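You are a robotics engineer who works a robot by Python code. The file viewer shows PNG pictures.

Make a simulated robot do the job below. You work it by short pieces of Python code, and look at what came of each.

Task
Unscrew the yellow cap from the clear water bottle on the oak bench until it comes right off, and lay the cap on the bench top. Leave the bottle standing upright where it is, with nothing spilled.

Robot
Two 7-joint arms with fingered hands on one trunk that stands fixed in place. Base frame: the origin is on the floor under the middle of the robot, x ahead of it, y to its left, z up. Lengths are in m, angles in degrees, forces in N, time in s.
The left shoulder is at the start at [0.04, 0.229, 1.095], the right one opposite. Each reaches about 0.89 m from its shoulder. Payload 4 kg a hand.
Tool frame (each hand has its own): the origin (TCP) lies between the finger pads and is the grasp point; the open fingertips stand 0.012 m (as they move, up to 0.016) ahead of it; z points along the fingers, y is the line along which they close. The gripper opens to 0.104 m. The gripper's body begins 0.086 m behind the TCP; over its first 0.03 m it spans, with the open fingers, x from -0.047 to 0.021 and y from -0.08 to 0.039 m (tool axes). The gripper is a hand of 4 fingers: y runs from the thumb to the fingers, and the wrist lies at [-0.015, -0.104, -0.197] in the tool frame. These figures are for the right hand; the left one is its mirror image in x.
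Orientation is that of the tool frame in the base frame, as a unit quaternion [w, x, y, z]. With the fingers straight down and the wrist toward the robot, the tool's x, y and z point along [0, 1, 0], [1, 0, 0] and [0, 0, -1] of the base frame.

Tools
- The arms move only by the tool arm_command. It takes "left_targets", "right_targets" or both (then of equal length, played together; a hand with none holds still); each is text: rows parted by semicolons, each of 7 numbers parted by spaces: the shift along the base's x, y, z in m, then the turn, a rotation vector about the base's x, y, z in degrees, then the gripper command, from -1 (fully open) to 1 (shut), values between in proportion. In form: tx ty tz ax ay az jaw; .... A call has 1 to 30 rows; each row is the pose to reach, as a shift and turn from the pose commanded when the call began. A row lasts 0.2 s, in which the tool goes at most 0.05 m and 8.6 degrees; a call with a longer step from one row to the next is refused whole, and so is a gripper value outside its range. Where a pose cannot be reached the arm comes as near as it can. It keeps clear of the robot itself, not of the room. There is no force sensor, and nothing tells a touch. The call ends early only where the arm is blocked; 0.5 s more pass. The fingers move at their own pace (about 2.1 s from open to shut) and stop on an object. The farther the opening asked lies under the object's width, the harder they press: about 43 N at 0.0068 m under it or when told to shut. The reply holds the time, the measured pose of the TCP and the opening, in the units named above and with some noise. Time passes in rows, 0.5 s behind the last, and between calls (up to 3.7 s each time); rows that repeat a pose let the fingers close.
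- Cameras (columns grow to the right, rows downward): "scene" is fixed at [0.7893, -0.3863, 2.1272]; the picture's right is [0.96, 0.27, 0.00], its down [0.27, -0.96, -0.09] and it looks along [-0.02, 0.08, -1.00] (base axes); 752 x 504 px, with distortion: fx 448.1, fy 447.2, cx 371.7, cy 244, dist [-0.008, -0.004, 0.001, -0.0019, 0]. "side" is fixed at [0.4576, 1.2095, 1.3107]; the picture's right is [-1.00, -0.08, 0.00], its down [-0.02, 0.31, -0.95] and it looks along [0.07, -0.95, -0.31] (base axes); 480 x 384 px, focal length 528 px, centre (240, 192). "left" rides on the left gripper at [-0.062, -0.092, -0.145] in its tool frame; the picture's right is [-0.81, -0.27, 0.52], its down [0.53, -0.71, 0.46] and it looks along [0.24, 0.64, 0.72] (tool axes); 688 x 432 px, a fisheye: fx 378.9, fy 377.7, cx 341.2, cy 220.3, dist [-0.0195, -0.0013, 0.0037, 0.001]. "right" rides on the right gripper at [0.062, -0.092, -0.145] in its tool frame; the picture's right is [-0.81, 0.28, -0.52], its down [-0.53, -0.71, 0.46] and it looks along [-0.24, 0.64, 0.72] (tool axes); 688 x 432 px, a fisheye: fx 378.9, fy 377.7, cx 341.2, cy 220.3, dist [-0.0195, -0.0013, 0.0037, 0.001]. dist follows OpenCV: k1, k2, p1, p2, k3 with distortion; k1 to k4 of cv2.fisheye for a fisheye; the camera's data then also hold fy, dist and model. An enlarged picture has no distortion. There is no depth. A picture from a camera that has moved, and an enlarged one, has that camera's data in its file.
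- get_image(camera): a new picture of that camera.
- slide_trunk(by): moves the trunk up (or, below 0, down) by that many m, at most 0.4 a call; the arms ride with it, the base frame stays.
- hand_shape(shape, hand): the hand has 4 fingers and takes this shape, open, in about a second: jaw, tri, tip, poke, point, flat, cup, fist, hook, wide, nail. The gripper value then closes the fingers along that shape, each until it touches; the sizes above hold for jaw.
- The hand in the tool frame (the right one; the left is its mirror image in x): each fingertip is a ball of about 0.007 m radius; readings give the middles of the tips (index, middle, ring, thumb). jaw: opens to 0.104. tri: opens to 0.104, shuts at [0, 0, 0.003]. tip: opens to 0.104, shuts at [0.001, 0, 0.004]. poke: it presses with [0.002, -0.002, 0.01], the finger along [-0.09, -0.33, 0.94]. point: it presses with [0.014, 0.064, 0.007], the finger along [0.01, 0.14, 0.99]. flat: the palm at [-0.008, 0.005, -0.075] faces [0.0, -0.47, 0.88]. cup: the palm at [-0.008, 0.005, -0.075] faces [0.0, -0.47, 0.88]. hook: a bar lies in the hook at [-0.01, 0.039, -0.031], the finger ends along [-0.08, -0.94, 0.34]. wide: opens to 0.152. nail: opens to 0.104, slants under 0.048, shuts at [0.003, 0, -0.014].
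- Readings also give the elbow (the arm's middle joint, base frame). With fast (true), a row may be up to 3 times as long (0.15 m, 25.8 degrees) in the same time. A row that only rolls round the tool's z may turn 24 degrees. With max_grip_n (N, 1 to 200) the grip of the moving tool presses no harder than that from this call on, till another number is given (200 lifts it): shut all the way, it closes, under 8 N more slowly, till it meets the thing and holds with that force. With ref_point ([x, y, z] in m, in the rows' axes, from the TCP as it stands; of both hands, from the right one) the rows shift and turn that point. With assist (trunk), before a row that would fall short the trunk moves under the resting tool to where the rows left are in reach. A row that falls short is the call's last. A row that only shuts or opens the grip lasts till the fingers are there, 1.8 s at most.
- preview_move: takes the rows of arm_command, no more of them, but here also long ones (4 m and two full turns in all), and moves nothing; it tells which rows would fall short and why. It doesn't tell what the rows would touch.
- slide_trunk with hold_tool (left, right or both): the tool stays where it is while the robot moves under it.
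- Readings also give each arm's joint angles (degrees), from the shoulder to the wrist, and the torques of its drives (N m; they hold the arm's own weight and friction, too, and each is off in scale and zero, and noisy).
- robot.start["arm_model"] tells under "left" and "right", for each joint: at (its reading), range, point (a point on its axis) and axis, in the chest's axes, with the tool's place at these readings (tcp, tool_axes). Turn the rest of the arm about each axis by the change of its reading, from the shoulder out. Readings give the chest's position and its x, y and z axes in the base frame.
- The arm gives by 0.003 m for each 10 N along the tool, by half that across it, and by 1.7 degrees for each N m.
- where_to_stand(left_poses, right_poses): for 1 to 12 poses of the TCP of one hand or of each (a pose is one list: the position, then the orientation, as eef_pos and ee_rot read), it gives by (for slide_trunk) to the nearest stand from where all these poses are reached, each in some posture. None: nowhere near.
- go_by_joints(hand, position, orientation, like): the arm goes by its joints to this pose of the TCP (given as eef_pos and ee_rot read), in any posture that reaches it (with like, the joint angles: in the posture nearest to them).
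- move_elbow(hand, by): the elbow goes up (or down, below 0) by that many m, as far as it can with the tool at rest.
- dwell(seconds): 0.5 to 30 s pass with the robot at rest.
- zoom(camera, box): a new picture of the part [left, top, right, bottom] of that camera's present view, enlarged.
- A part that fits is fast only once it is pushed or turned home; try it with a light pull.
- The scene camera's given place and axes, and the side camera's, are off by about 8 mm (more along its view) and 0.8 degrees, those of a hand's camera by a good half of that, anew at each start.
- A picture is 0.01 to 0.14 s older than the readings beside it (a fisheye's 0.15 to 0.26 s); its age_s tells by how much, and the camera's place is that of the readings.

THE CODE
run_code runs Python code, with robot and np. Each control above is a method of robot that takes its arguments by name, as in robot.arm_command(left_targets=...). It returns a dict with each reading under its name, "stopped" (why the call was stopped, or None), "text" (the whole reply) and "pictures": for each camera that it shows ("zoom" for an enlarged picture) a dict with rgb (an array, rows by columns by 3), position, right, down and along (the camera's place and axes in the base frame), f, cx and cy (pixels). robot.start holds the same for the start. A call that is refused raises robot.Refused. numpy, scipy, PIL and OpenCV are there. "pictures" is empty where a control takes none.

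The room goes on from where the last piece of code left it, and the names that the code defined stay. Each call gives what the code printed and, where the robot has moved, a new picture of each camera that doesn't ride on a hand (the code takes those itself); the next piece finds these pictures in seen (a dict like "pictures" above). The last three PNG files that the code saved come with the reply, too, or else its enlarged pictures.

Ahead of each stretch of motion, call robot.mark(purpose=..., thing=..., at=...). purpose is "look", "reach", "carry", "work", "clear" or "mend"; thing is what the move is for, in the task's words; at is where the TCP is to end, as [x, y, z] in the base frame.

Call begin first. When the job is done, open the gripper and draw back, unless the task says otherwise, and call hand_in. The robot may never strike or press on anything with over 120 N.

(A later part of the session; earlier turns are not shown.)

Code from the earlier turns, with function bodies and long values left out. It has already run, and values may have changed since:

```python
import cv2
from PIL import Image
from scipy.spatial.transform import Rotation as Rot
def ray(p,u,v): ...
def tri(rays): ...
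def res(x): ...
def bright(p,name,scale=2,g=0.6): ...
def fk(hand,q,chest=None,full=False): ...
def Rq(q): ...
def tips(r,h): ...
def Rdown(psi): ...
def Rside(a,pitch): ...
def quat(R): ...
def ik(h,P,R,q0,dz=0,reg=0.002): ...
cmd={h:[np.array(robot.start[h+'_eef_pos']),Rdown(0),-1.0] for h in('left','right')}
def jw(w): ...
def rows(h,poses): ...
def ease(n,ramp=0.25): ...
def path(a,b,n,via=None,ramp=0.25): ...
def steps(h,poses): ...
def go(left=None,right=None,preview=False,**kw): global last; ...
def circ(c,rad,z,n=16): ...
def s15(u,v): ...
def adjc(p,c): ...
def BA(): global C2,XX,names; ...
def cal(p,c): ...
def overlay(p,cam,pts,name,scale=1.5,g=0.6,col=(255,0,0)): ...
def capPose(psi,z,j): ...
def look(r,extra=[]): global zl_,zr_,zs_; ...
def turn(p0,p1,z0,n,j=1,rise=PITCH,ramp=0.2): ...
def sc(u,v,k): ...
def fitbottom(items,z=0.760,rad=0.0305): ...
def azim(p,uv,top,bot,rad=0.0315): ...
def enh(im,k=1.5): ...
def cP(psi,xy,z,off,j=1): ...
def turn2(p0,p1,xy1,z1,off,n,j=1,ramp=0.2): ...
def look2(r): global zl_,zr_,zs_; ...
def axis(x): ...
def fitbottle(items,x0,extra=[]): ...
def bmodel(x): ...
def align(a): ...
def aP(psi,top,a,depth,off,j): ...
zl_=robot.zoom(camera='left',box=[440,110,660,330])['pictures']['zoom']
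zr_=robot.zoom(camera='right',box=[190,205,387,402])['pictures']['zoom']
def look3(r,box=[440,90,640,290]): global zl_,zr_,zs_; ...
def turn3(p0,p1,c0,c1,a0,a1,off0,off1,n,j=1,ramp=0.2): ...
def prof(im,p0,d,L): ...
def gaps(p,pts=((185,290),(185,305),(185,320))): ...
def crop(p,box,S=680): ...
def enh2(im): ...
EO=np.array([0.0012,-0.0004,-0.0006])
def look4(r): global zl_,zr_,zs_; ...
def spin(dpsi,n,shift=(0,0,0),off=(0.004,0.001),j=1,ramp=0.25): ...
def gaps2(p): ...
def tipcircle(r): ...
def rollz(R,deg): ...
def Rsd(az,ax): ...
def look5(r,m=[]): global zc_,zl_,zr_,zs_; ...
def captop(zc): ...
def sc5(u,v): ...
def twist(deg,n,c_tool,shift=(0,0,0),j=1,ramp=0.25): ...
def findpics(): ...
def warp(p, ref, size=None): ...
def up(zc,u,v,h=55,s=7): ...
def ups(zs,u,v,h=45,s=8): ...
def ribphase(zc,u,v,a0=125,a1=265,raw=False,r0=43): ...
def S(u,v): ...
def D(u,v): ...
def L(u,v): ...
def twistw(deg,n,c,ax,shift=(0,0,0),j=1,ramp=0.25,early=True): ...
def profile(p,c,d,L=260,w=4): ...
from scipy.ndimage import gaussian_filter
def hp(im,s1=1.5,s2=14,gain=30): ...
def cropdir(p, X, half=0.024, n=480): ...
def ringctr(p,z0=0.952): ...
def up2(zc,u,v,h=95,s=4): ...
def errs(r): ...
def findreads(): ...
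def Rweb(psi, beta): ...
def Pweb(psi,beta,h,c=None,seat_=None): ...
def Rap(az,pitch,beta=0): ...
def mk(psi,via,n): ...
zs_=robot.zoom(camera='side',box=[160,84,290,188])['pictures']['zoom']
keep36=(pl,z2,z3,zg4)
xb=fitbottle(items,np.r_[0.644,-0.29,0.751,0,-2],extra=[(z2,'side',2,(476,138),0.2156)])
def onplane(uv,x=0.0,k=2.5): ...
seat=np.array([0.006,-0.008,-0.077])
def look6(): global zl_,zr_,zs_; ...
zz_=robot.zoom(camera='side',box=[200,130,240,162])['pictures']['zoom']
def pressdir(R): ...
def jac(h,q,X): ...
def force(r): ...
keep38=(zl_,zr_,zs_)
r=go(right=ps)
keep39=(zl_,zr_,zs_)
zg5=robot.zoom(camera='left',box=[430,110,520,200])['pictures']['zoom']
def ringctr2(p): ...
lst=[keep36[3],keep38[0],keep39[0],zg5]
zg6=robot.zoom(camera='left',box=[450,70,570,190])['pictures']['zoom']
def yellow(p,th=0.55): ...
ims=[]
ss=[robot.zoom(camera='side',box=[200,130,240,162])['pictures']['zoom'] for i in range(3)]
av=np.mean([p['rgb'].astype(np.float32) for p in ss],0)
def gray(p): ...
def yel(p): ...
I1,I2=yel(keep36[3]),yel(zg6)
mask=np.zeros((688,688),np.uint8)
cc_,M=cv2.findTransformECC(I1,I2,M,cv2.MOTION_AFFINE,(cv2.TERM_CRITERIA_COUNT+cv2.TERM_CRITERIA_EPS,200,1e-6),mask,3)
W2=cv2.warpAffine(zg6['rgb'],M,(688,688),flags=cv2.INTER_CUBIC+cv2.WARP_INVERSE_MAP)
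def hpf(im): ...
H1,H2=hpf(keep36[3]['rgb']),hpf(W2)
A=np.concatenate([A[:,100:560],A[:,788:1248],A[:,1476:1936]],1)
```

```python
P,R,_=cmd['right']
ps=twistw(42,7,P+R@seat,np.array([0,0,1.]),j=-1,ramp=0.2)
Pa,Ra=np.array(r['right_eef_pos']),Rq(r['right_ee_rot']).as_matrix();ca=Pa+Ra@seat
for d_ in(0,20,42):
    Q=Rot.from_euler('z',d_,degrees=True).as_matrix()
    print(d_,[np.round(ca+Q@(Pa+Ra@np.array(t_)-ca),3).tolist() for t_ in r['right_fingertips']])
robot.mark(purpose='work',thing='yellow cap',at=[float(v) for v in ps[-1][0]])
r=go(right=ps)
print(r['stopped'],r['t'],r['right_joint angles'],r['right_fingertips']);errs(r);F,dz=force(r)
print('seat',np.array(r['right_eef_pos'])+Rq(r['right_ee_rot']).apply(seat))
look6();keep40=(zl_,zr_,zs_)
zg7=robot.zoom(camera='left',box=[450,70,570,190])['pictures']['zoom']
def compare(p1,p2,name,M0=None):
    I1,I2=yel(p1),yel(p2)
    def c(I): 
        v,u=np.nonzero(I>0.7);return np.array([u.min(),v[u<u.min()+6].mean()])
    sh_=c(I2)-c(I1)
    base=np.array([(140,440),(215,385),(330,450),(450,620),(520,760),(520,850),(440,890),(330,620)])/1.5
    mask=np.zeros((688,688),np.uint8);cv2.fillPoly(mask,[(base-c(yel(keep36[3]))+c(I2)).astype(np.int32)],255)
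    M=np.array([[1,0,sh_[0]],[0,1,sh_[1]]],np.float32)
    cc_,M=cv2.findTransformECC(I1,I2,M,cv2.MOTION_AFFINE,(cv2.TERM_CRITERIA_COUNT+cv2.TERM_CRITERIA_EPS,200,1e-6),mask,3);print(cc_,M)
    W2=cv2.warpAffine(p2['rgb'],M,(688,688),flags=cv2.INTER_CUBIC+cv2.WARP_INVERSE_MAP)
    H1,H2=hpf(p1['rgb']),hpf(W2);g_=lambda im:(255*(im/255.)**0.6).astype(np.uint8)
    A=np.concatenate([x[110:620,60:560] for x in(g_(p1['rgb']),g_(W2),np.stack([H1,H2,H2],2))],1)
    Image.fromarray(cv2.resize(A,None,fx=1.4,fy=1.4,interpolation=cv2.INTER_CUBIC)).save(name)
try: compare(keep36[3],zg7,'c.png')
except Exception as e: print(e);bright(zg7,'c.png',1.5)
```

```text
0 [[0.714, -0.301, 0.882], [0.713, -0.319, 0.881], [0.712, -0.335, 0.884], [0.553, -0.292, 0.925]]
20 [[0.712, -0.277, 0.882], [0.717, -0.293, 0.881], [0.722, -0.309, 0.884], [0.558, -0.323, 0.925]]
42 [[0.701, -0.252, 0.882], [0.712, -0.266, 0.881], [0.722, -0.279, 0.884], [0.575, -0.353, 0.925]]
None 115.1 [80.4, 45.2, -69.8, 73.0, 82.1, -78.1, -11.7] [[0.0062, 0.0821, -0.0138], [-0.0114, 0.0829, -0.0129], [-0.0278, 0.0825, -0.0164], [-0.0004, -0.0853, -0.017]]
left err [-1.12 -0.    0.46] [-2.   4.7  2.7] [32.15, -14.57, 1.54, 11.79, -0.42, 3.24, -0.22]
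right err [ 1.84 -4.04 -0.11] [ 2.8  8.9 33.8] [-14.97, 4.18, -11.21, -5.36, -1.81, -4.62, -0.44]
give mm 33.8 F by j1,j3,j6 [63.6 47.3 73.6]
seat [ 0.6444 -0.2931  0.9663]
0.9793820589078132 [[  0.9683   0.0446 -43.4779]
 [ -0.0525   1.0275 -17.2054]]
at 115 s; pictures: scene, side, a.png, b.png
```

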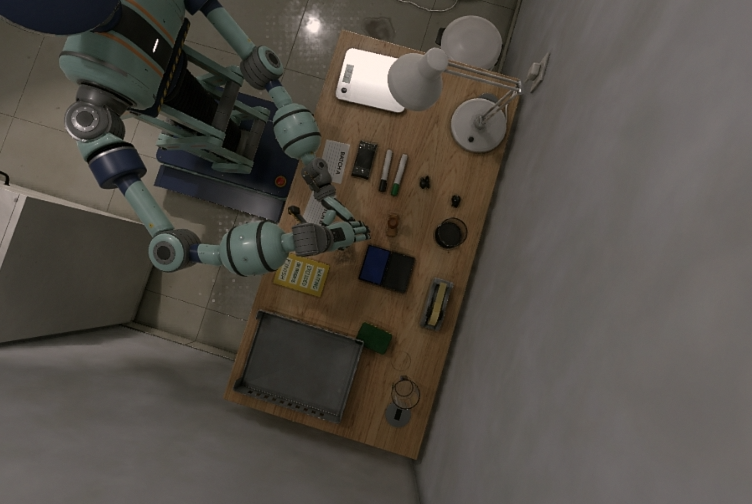

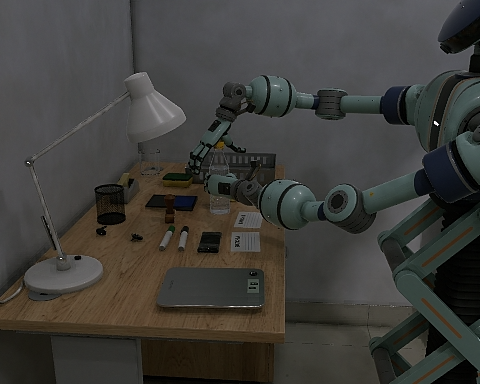

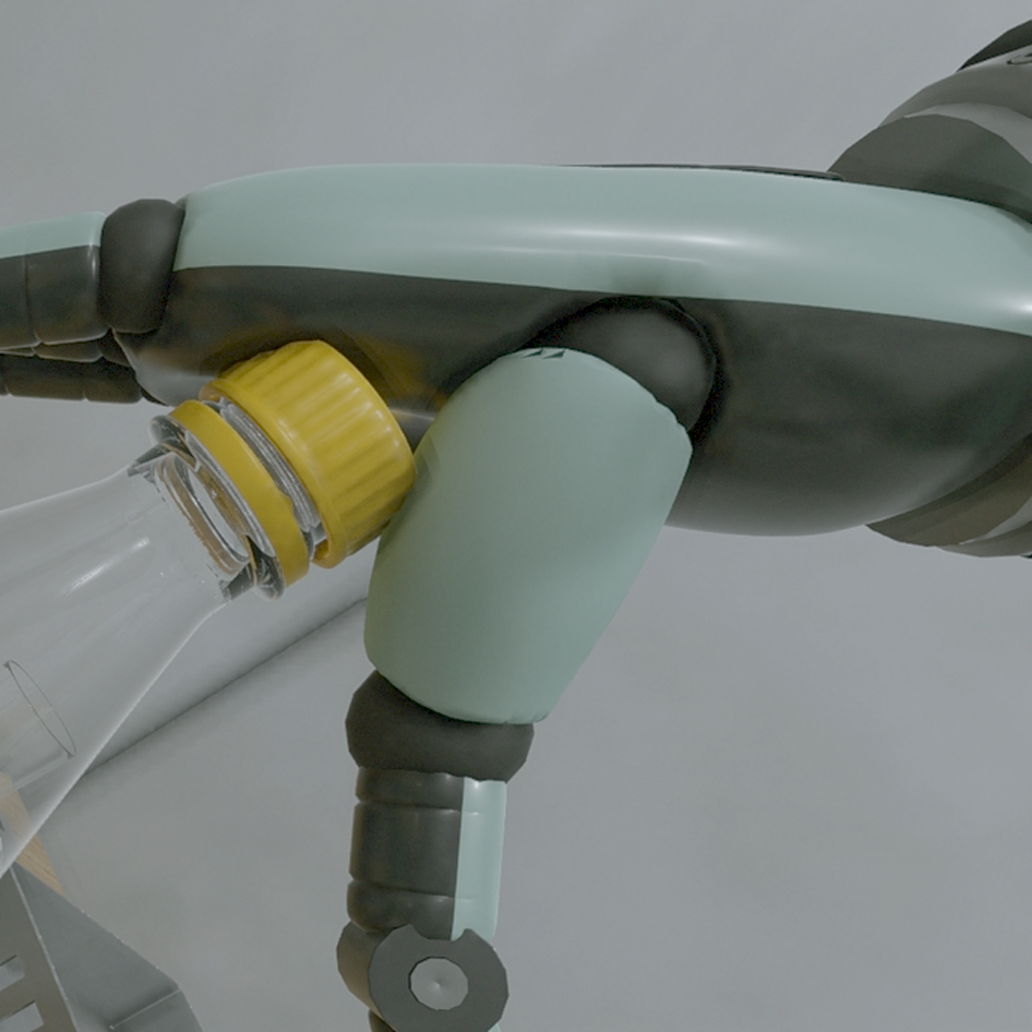

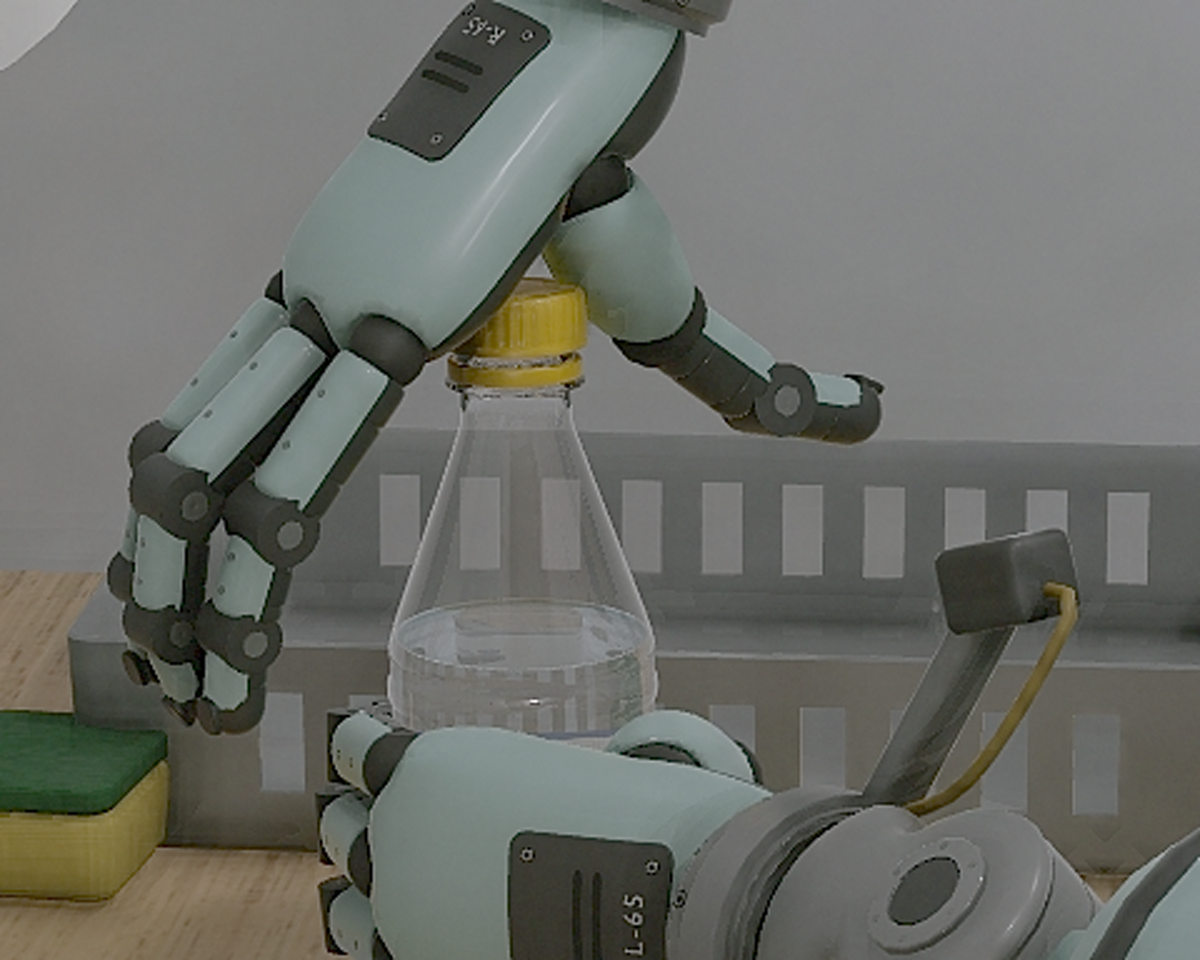

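View /workdir/runs/start0/c.png

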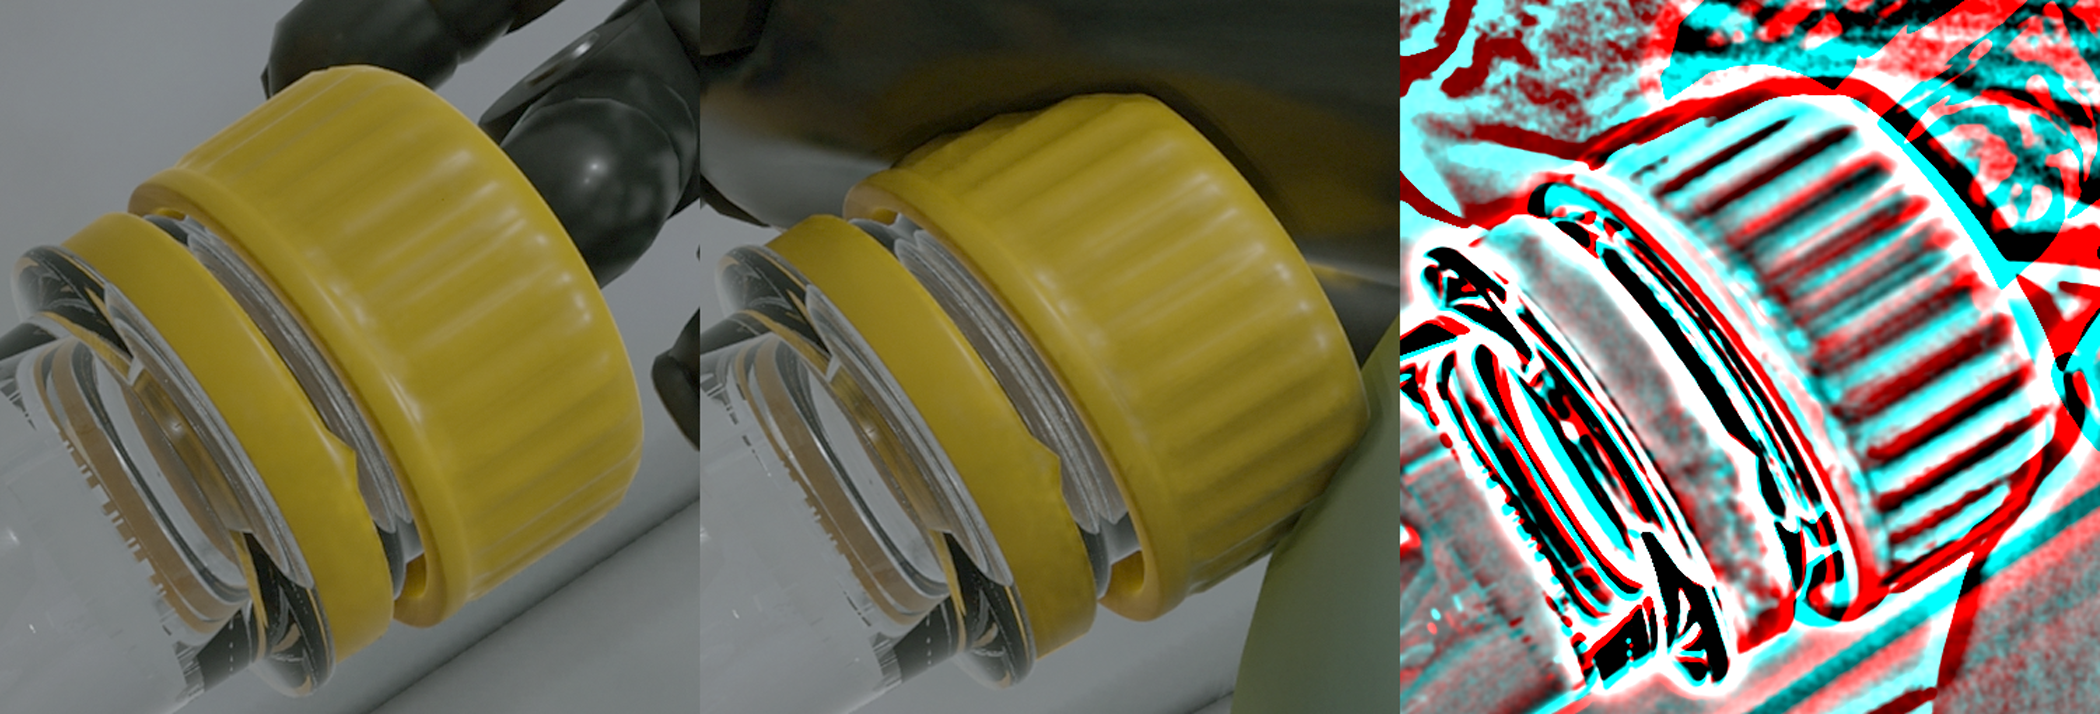

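```python
print(EO)
P,R,_=cmd['right']
cs=P+R@seat
R1=Rweb(37,18);print(np.degrees(Rot.from_matrix(R@R1.T).as_rotvec()),cs)
ctop=np.array([0.6455,-0.2985,0.967])
ps=[]
c1=np.array([0.6462,-0.2985,0.9705])
for s in(0.3,0.68,1.0):
    Q=Rot.from_rotvec(Rot.from_matrix(R1@R.T).as_rotvec()*s).as_matrix()@R
    ps.append([cs+(c1-cs)*s-Q@seat,Q,-1])
n=10
for i,(u,s) in enumerate(zip((0.13,0.27,0.41,0.55,0.67,0.78,0.87,0.94,0.985,1),ease(n,0.15))):
    Q=Rweb(37-66*s,18*(1-max(0,(s-0.25)/0.75)))
    c=c1+np.array([0,0,0.098*u])
    sv=seat*np.array([1-s,1-s,1])
    ps.append([c-Q@sv,Q,-1])
print(steps('right',ps),ps[-1][0])
for p_ in ps: print([np.round(p_[0]+p_[1]@np.array(t_),3).tolist() for t_ in([0.0062,0.0821,-0.0138],[0,-0.085,-0.017])])
print(go(right=ps+[[ps[-1][0],Rdown(v),0] for v in(-50,-75,-100)],preview=True)['text'].split('\n')[0])
```

```text
[ 0.0012 -0.0004 -0.0006]
[-1.4266  0.4635  0.    ] [ 0.6469 -0.2996  0.9315]
[np.float64(0.014687730028978488), np.float64(8.10255691797718)] [ 0.6462 -0.2985  0.9915]
[[0.699, -0.261, 0.854], [0.577, -0.36, 0.911]]
[[0.699, -0.26, 0.87], [0.577, -0.359, 0.925]]
[[0.699, -0.259, 0.883], [0.577, -0.359, 0.937]]
[[0.7, -0.261, 0.895], [0.574, -0.355, 0.95]]
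[[0.704, -0.268, 0.909], [0.566, -0.345, 0.964]]
[[0.707, -0.275, 0.924], [0.559, -0.333, 0.977]]
[[0.712, -0.282, 0.941], [0.556, -0.321, 0.987]]
[[0.717, -0.29, 0.956], [0.555, -0.308, 0.994]]
[[0.72, -0.299, 0.971], [0.556, -0.295, 1.001]]
[[0.722, -0.309, 0.983], [0.559, -0.283, 1.005]]
[[0.723, -0.319, 0.994], [0.563, -0.271, 1.008]]
[[0.722, -0.329, 1.003], [0.569, -0.261, 1.008]]
[[0.721, -0.333, 1.005], [0.572, -0.257, 1.008]]
every row is in reach
at 115 s; pictures: scene, side
```

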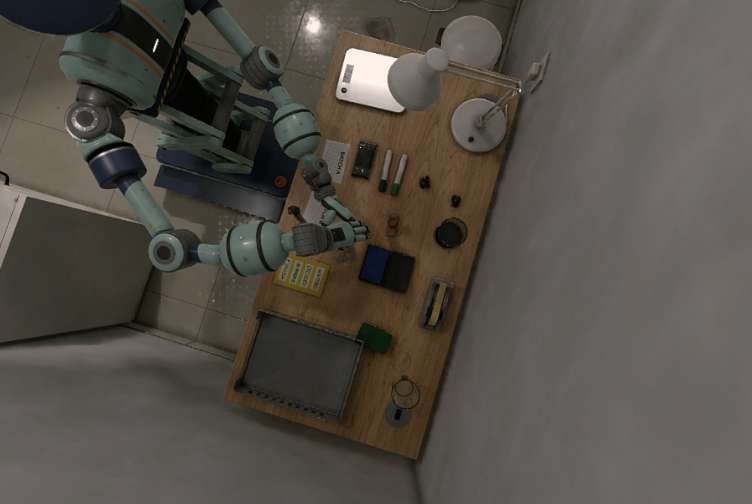

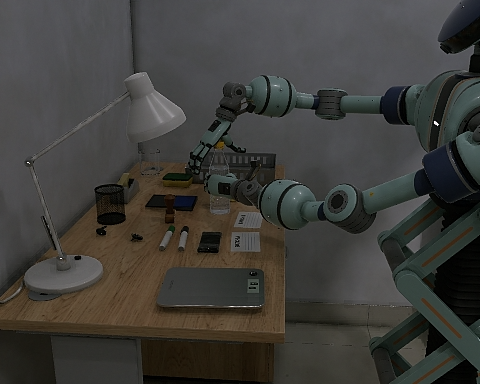

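```python
robot.mark(purpose='reach',thing='yellow cap',at=[float(v) for v in ps[-1][0]])
r=go(right=ps)
print(r['stopped'],r['t'],r['right_joint angles']);errs(r)
if r['stopped'] is None and np.linalg.norm(np.array(r['right_eef_pos'])-cmd['right'][0])<0.006:
    r=robot.hand_shape(shape='tri',hand='right');cmd['right'][2]=-1;last=r
    print(r['t'],r['right_fingertips'],r['right_grip_width'])
pl=robot.zoom(camera='left',box=[130,40,580,430])['pictures']['zoom'];bright(pl,'a.png',1.5)
z2=robot.zoom(camera='side',box=[160,124,280,220])['pictures']['zoom'];bright(z2,'b.png',2)
zg8=robot.zoom(camera='left',box=[450,70,570,190])['pictures']['zoom']
zr2=robot.zoom(camera='right',box=[200,200,400,400])['pictures']['zoom'];bright(zr2,'c.png',1.5)
```

```text
None 118.1 [90.1, 46.0, -73.0, 92.1, 54.5, -94.7, 68.3]
left err [-0.19 -0.41  0.08] [-0.8  0.6  2.2] [26.62, -10.23, 1.8, 5.93, -0.3, 1.08, -0.07]
right err [-0.12  0.2  -0.17] [-1.1  0.4 -0.8] [22.24, 0.37, 7.27, 0.34, -0.35, 0.43, 0.06]
119.0 [[0.0089, 0.0594, 0.003], [-0.009, 0.0599, 0.0026], [-0.0244, -0.0066, -0.0525], [0.0008, -0.0606, 0.0017]] 0.0978
at 122 s; pictures: scene, side, a.png, b.png, c.png
```

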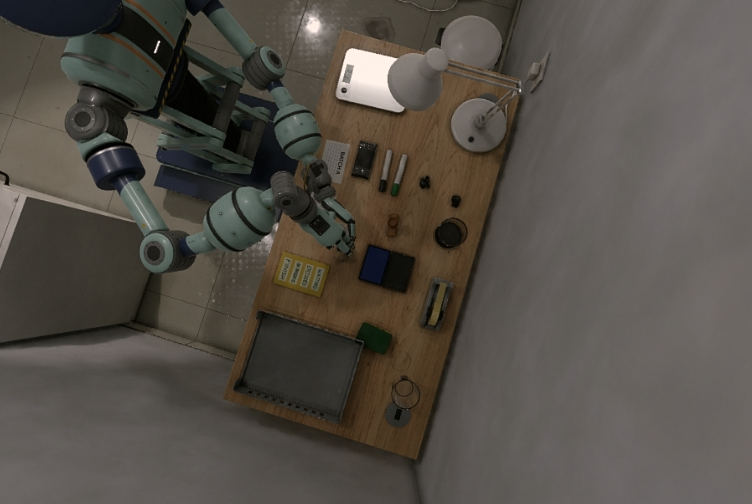

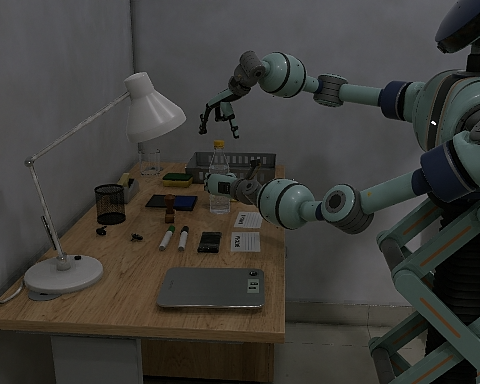

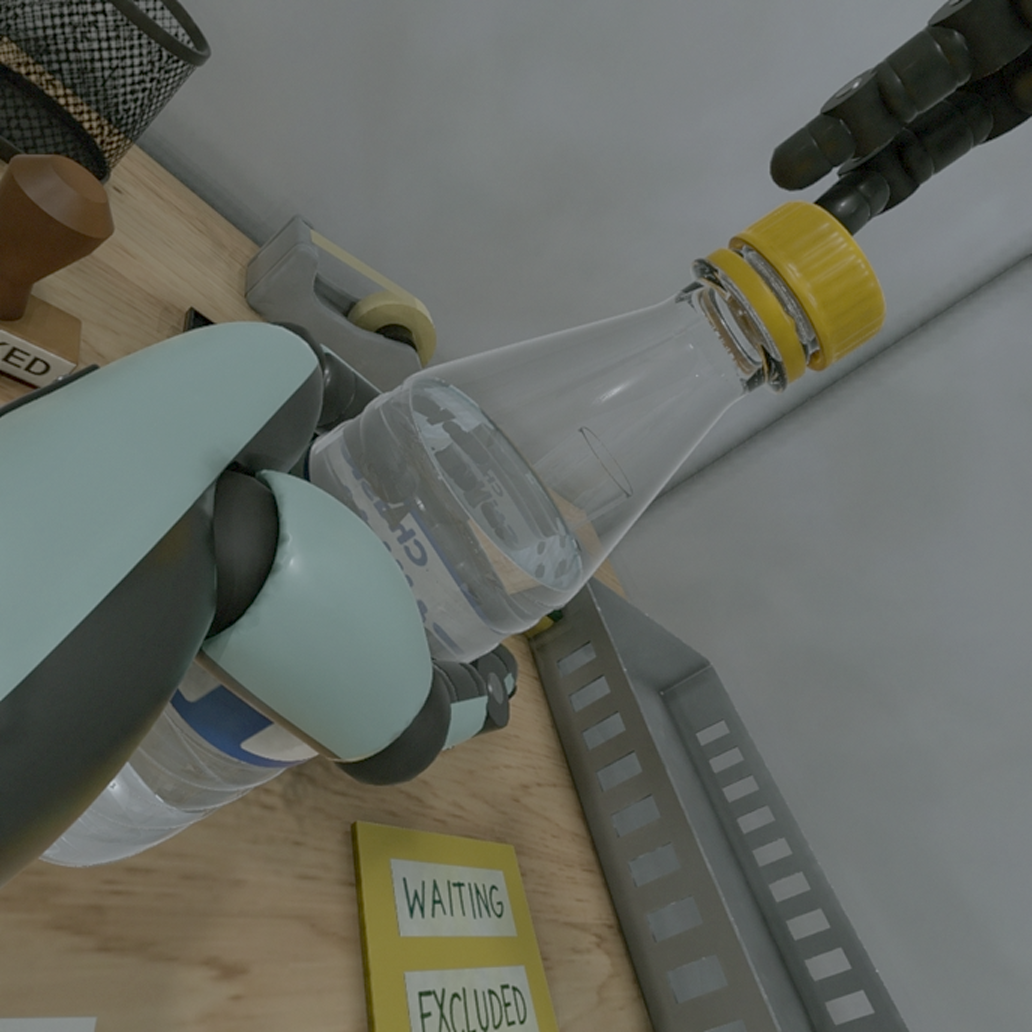

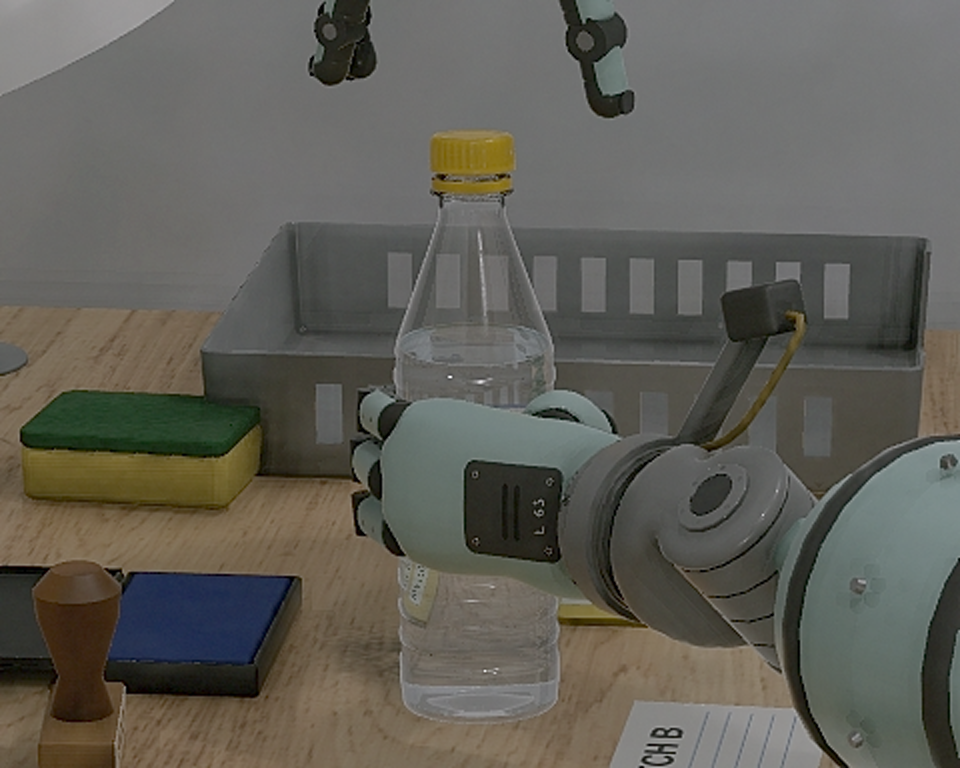

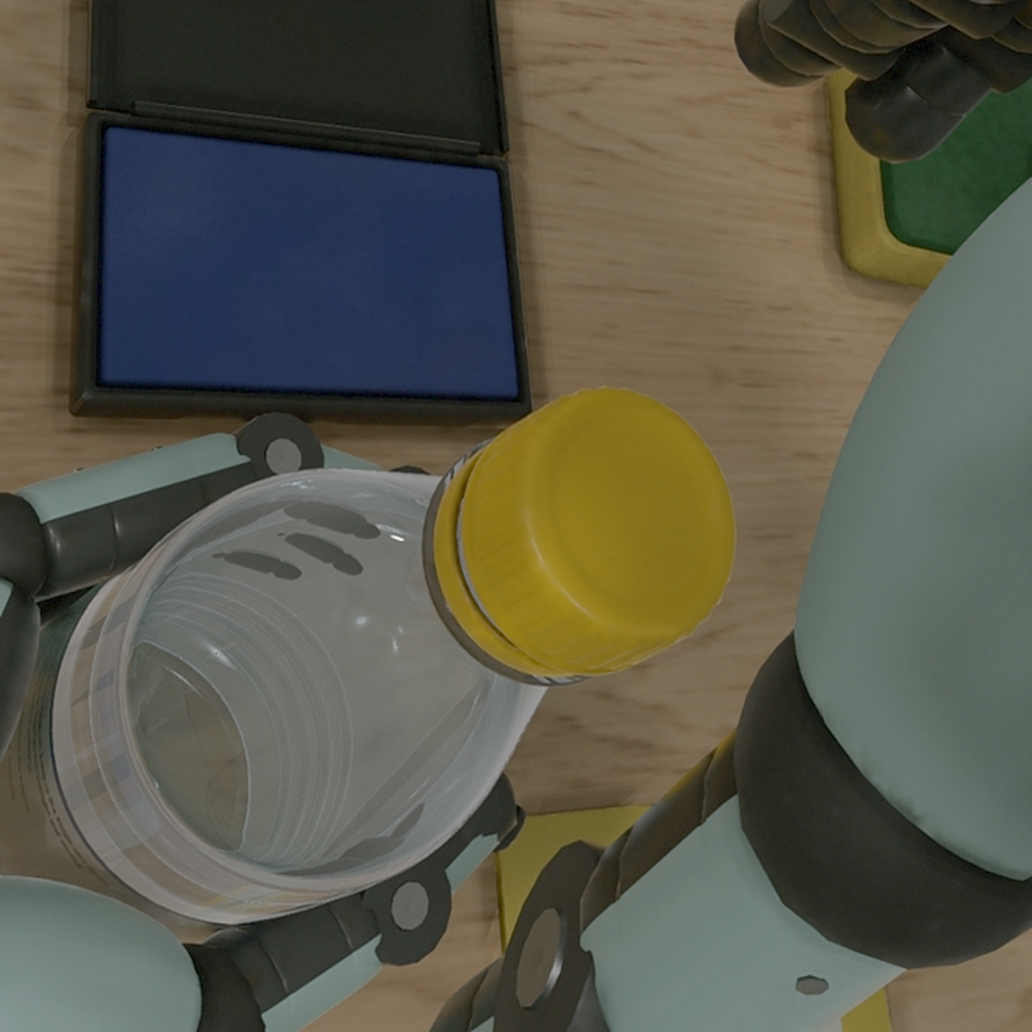

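```python
keep41=(pl,z2,zg8,zr2)
ct,e=tri([ray(cal(z2,'side'),*sc(472,136,2)),ray(cal(zr2,'right'),*sc(632,510,1.5))]);print(ct,e)
items=[(pl,'left',1.5,[(335,425),(520,340),(640,307),(615,545),(700,443),(500,641),(270,778),(160,838)]),
       (z2,'side',2,[(399,680),(559,680),(395,370),(554,370),(417,280),(530,283)])]
xb=fitbottle(items,xb,extra=[(z2,'side',2,(472,136),0.2162),(zr2,'right',1.5,(632,510),0.2162)])
a=axis(xb);top=xb[:3]+0.2162*a;print(top,a)
tgt=aP(-98,top,a,0.0028,[0.001,0.0005],jw(0.044));print(tgt[0])
P,R,_=cmd['right'];n=11
rv=Rot.from_matrix(tgt[1]@R.T).as_rotvec()
ps=[]
for i,s in enumerate(ease(n,0.18)):
    u=(i+1)/n;u=u*u*(3-2*u)
    ps.append([P+(tgt[0]-P)*np.array([s,s,u]),Rot.from_rotvec(rv*s).as_matrix()@R,-1+(tgt[2]+1)*min(1,(i+1)/8)])
print(steps('right',ps),go(right=ps,preview=True)['text'].split('\n')[0])
```

```text
[ 0.647  -0.2982  0.9676] [np.float64(0.0001910300091961827), np.float64(0.0001910300091962234)]
foot [ 0.6447 -0.2819  0.7507] lean x,y [ 0.6755 -4.7123] cap mid [ 0.6471 -0.2991  0.9589] lowest 0.7485006296470239 res [-0.2 -0.9 -1.6 -0.1 -0.2 -0.6  0.  -0.8 -1.1 -0.1 -1.8 -1.6 -1.1 -1.3 -1.6 -0.1 -0.4  0.8 -0.4  0.5]
[ 0.6472 -0.2996  0.9661] [ 0.0118 -0.0821  0.9966]
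[ 0.6475 -0.2992  0.9628]
[np.float64(0.003908188909751311), np.float64(7.6654268938233985)] every row is in reach
at 124 s; pictures: scene, side
```

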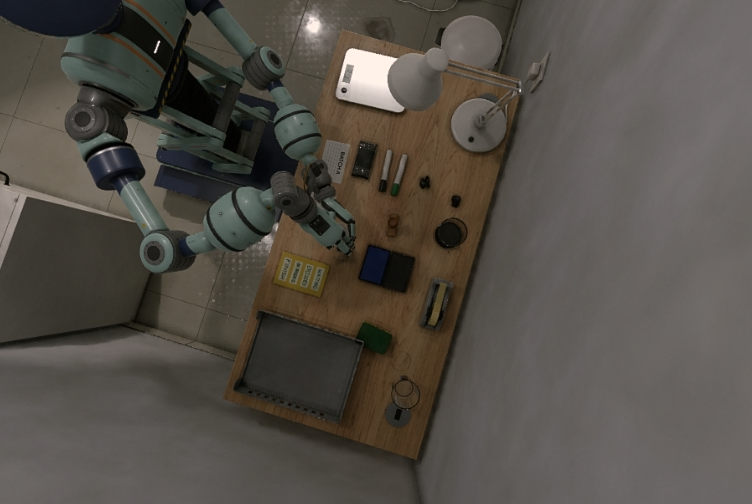

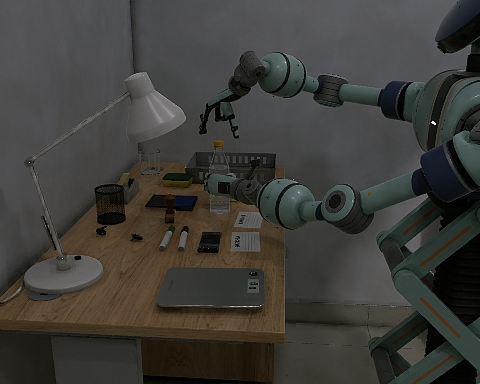

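```python
for i,p_ in enumerate(ps): p_[0]=p_[0]+np.array([0,0.0004,0.001])*min(1,(i+1)/6)
top=top+np.array([0,0.0004,0.001])
robot.mark(purpose='reach',thing='yellow cap',at=[float(v) for v in ps[-1][0]])
r=go(right=ps)
print(r['stopped'],r['t'],r['right_joint angles'],r['right_fingertips']);look4(r)
```

```text
None 126.8 [100.6, 27.1, -95.3, 60.9, 73.1, -115.3, 125.0] [[0.009, 0.0286, 0.0043], [-0.0087, 0.0292, 0.0037], [-0.0249, -0.0073, -0.0548], [0.0, -0.0283, 0.0041]]
left err [-0.1934 -0.3003  0.2053] [-0.0008  0.0005  0.0019]
right err [ 0.3094  0.4797 -0.2514] [-0.0017  0.0008  0.0002]
at 127 s; pictures: scene, side, a.png, b.png, c.png
```

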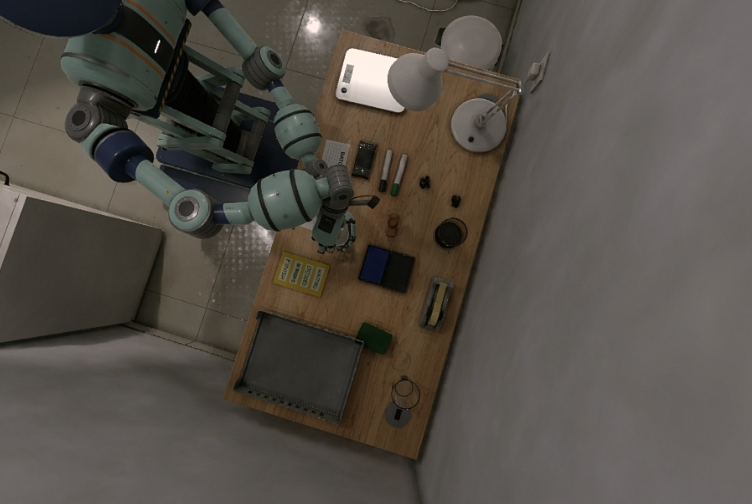

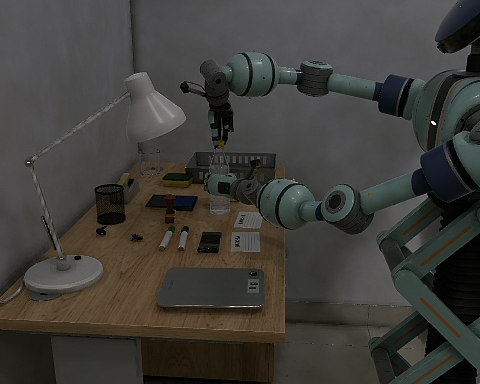

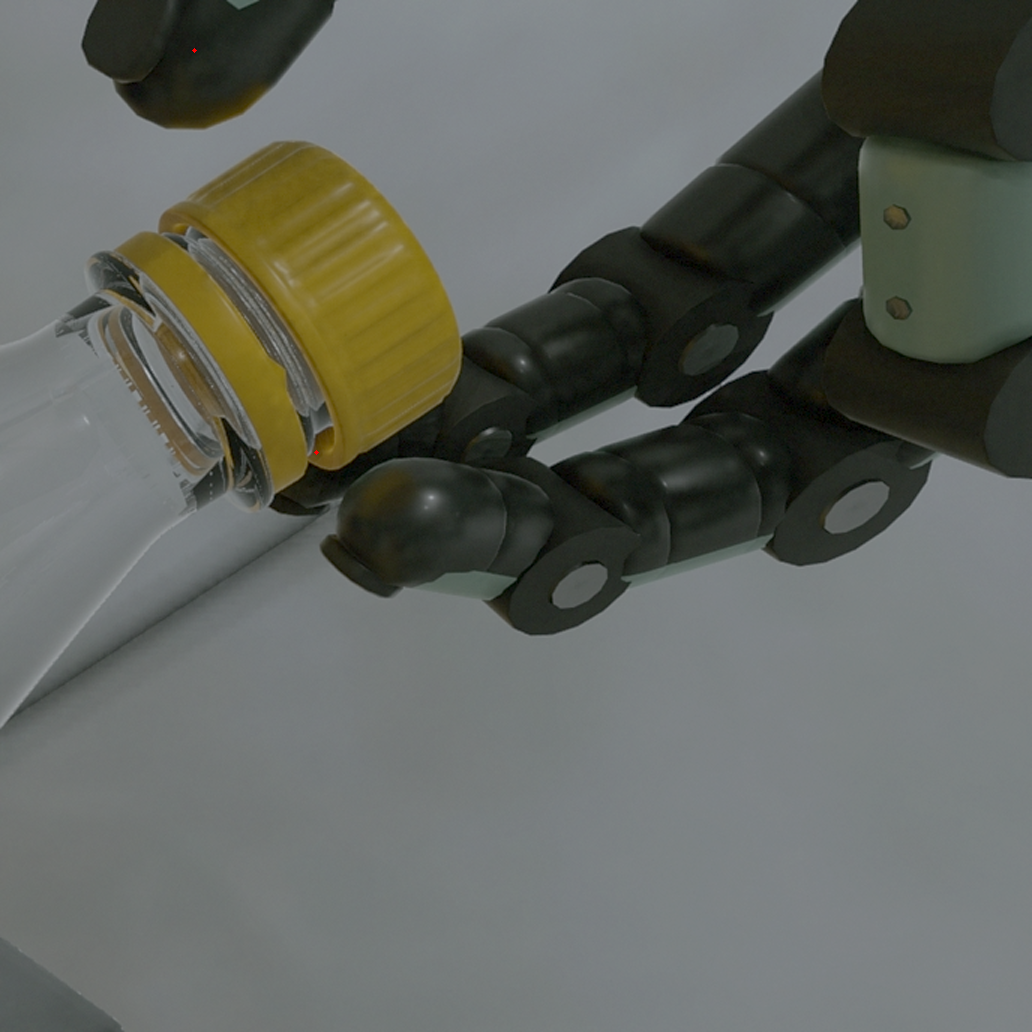

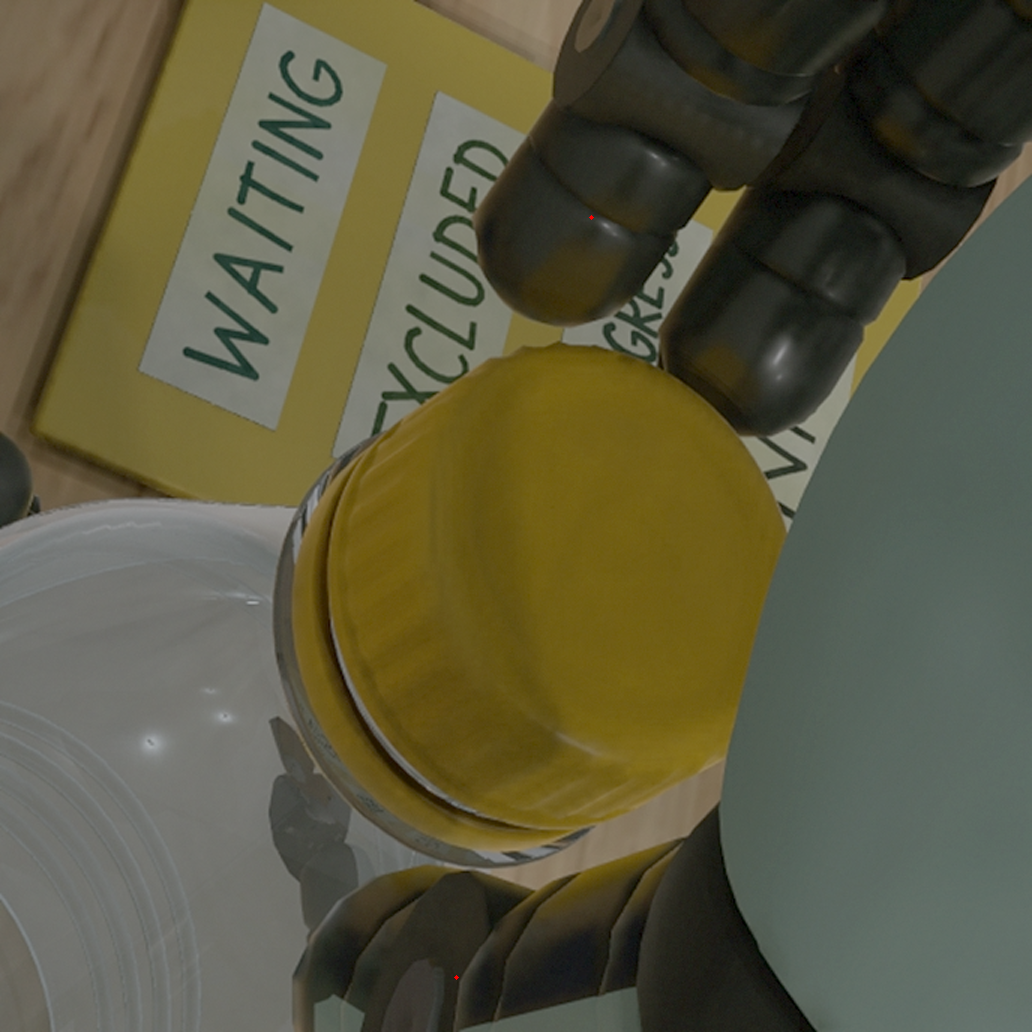

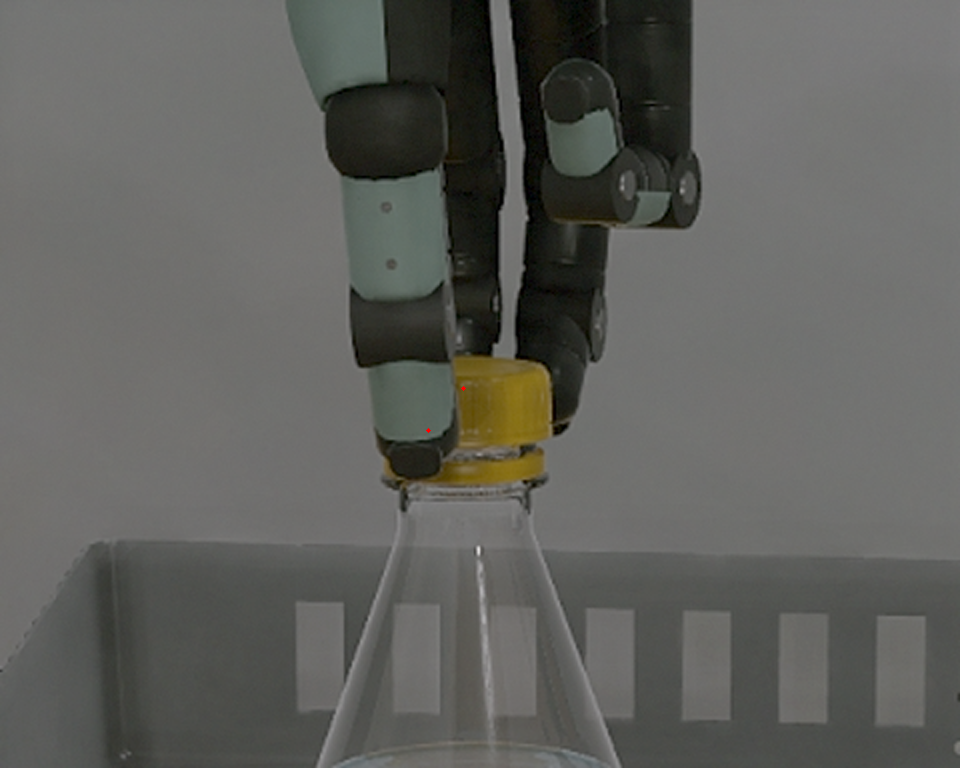

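```python
P,R,j=cmd['right']
P2=P+a*0.002
robot.mark(purpose='reach',thing='yellow cap',at=[float(v) for v in P2])
r=go(right=[[P2,R,jw(0.038)],[P2,R,1]],max_grip_n=20)
print(r['stopped'],r['t'],r['right_fingertips'],r['right_grip_width']);tipcircle(r);look4(r)
PL,RL,_=cmd['left']
print(go(left=[[PL+np.array([0.003,0,0]),RL,0]],preview=True)['text'].split('\n')[0])
```

```text
None 128.2 [[0.0093, 0.0177, 0.0035], [-0.0095, 0.0197, 0.004], [-0.0248, -0.0068, -0.0581], [-0.0005, -0.0196, 0.0032]] 0.0249
tips circle [-2.0112  0.7345] 20.390530363380766 angles [ 56.3079 111.5472 -85.7497]
left err [-0.256  -0.2423  0.1497] [-0.0008  0.0009  0.0019]
right err [ 0.1872  0.3735 -0.2551] [-0.0002  0.0001 -0.0004]
every row is in reach
at 128 s; pictures: scene, side, a.png, b.png, c.png
```

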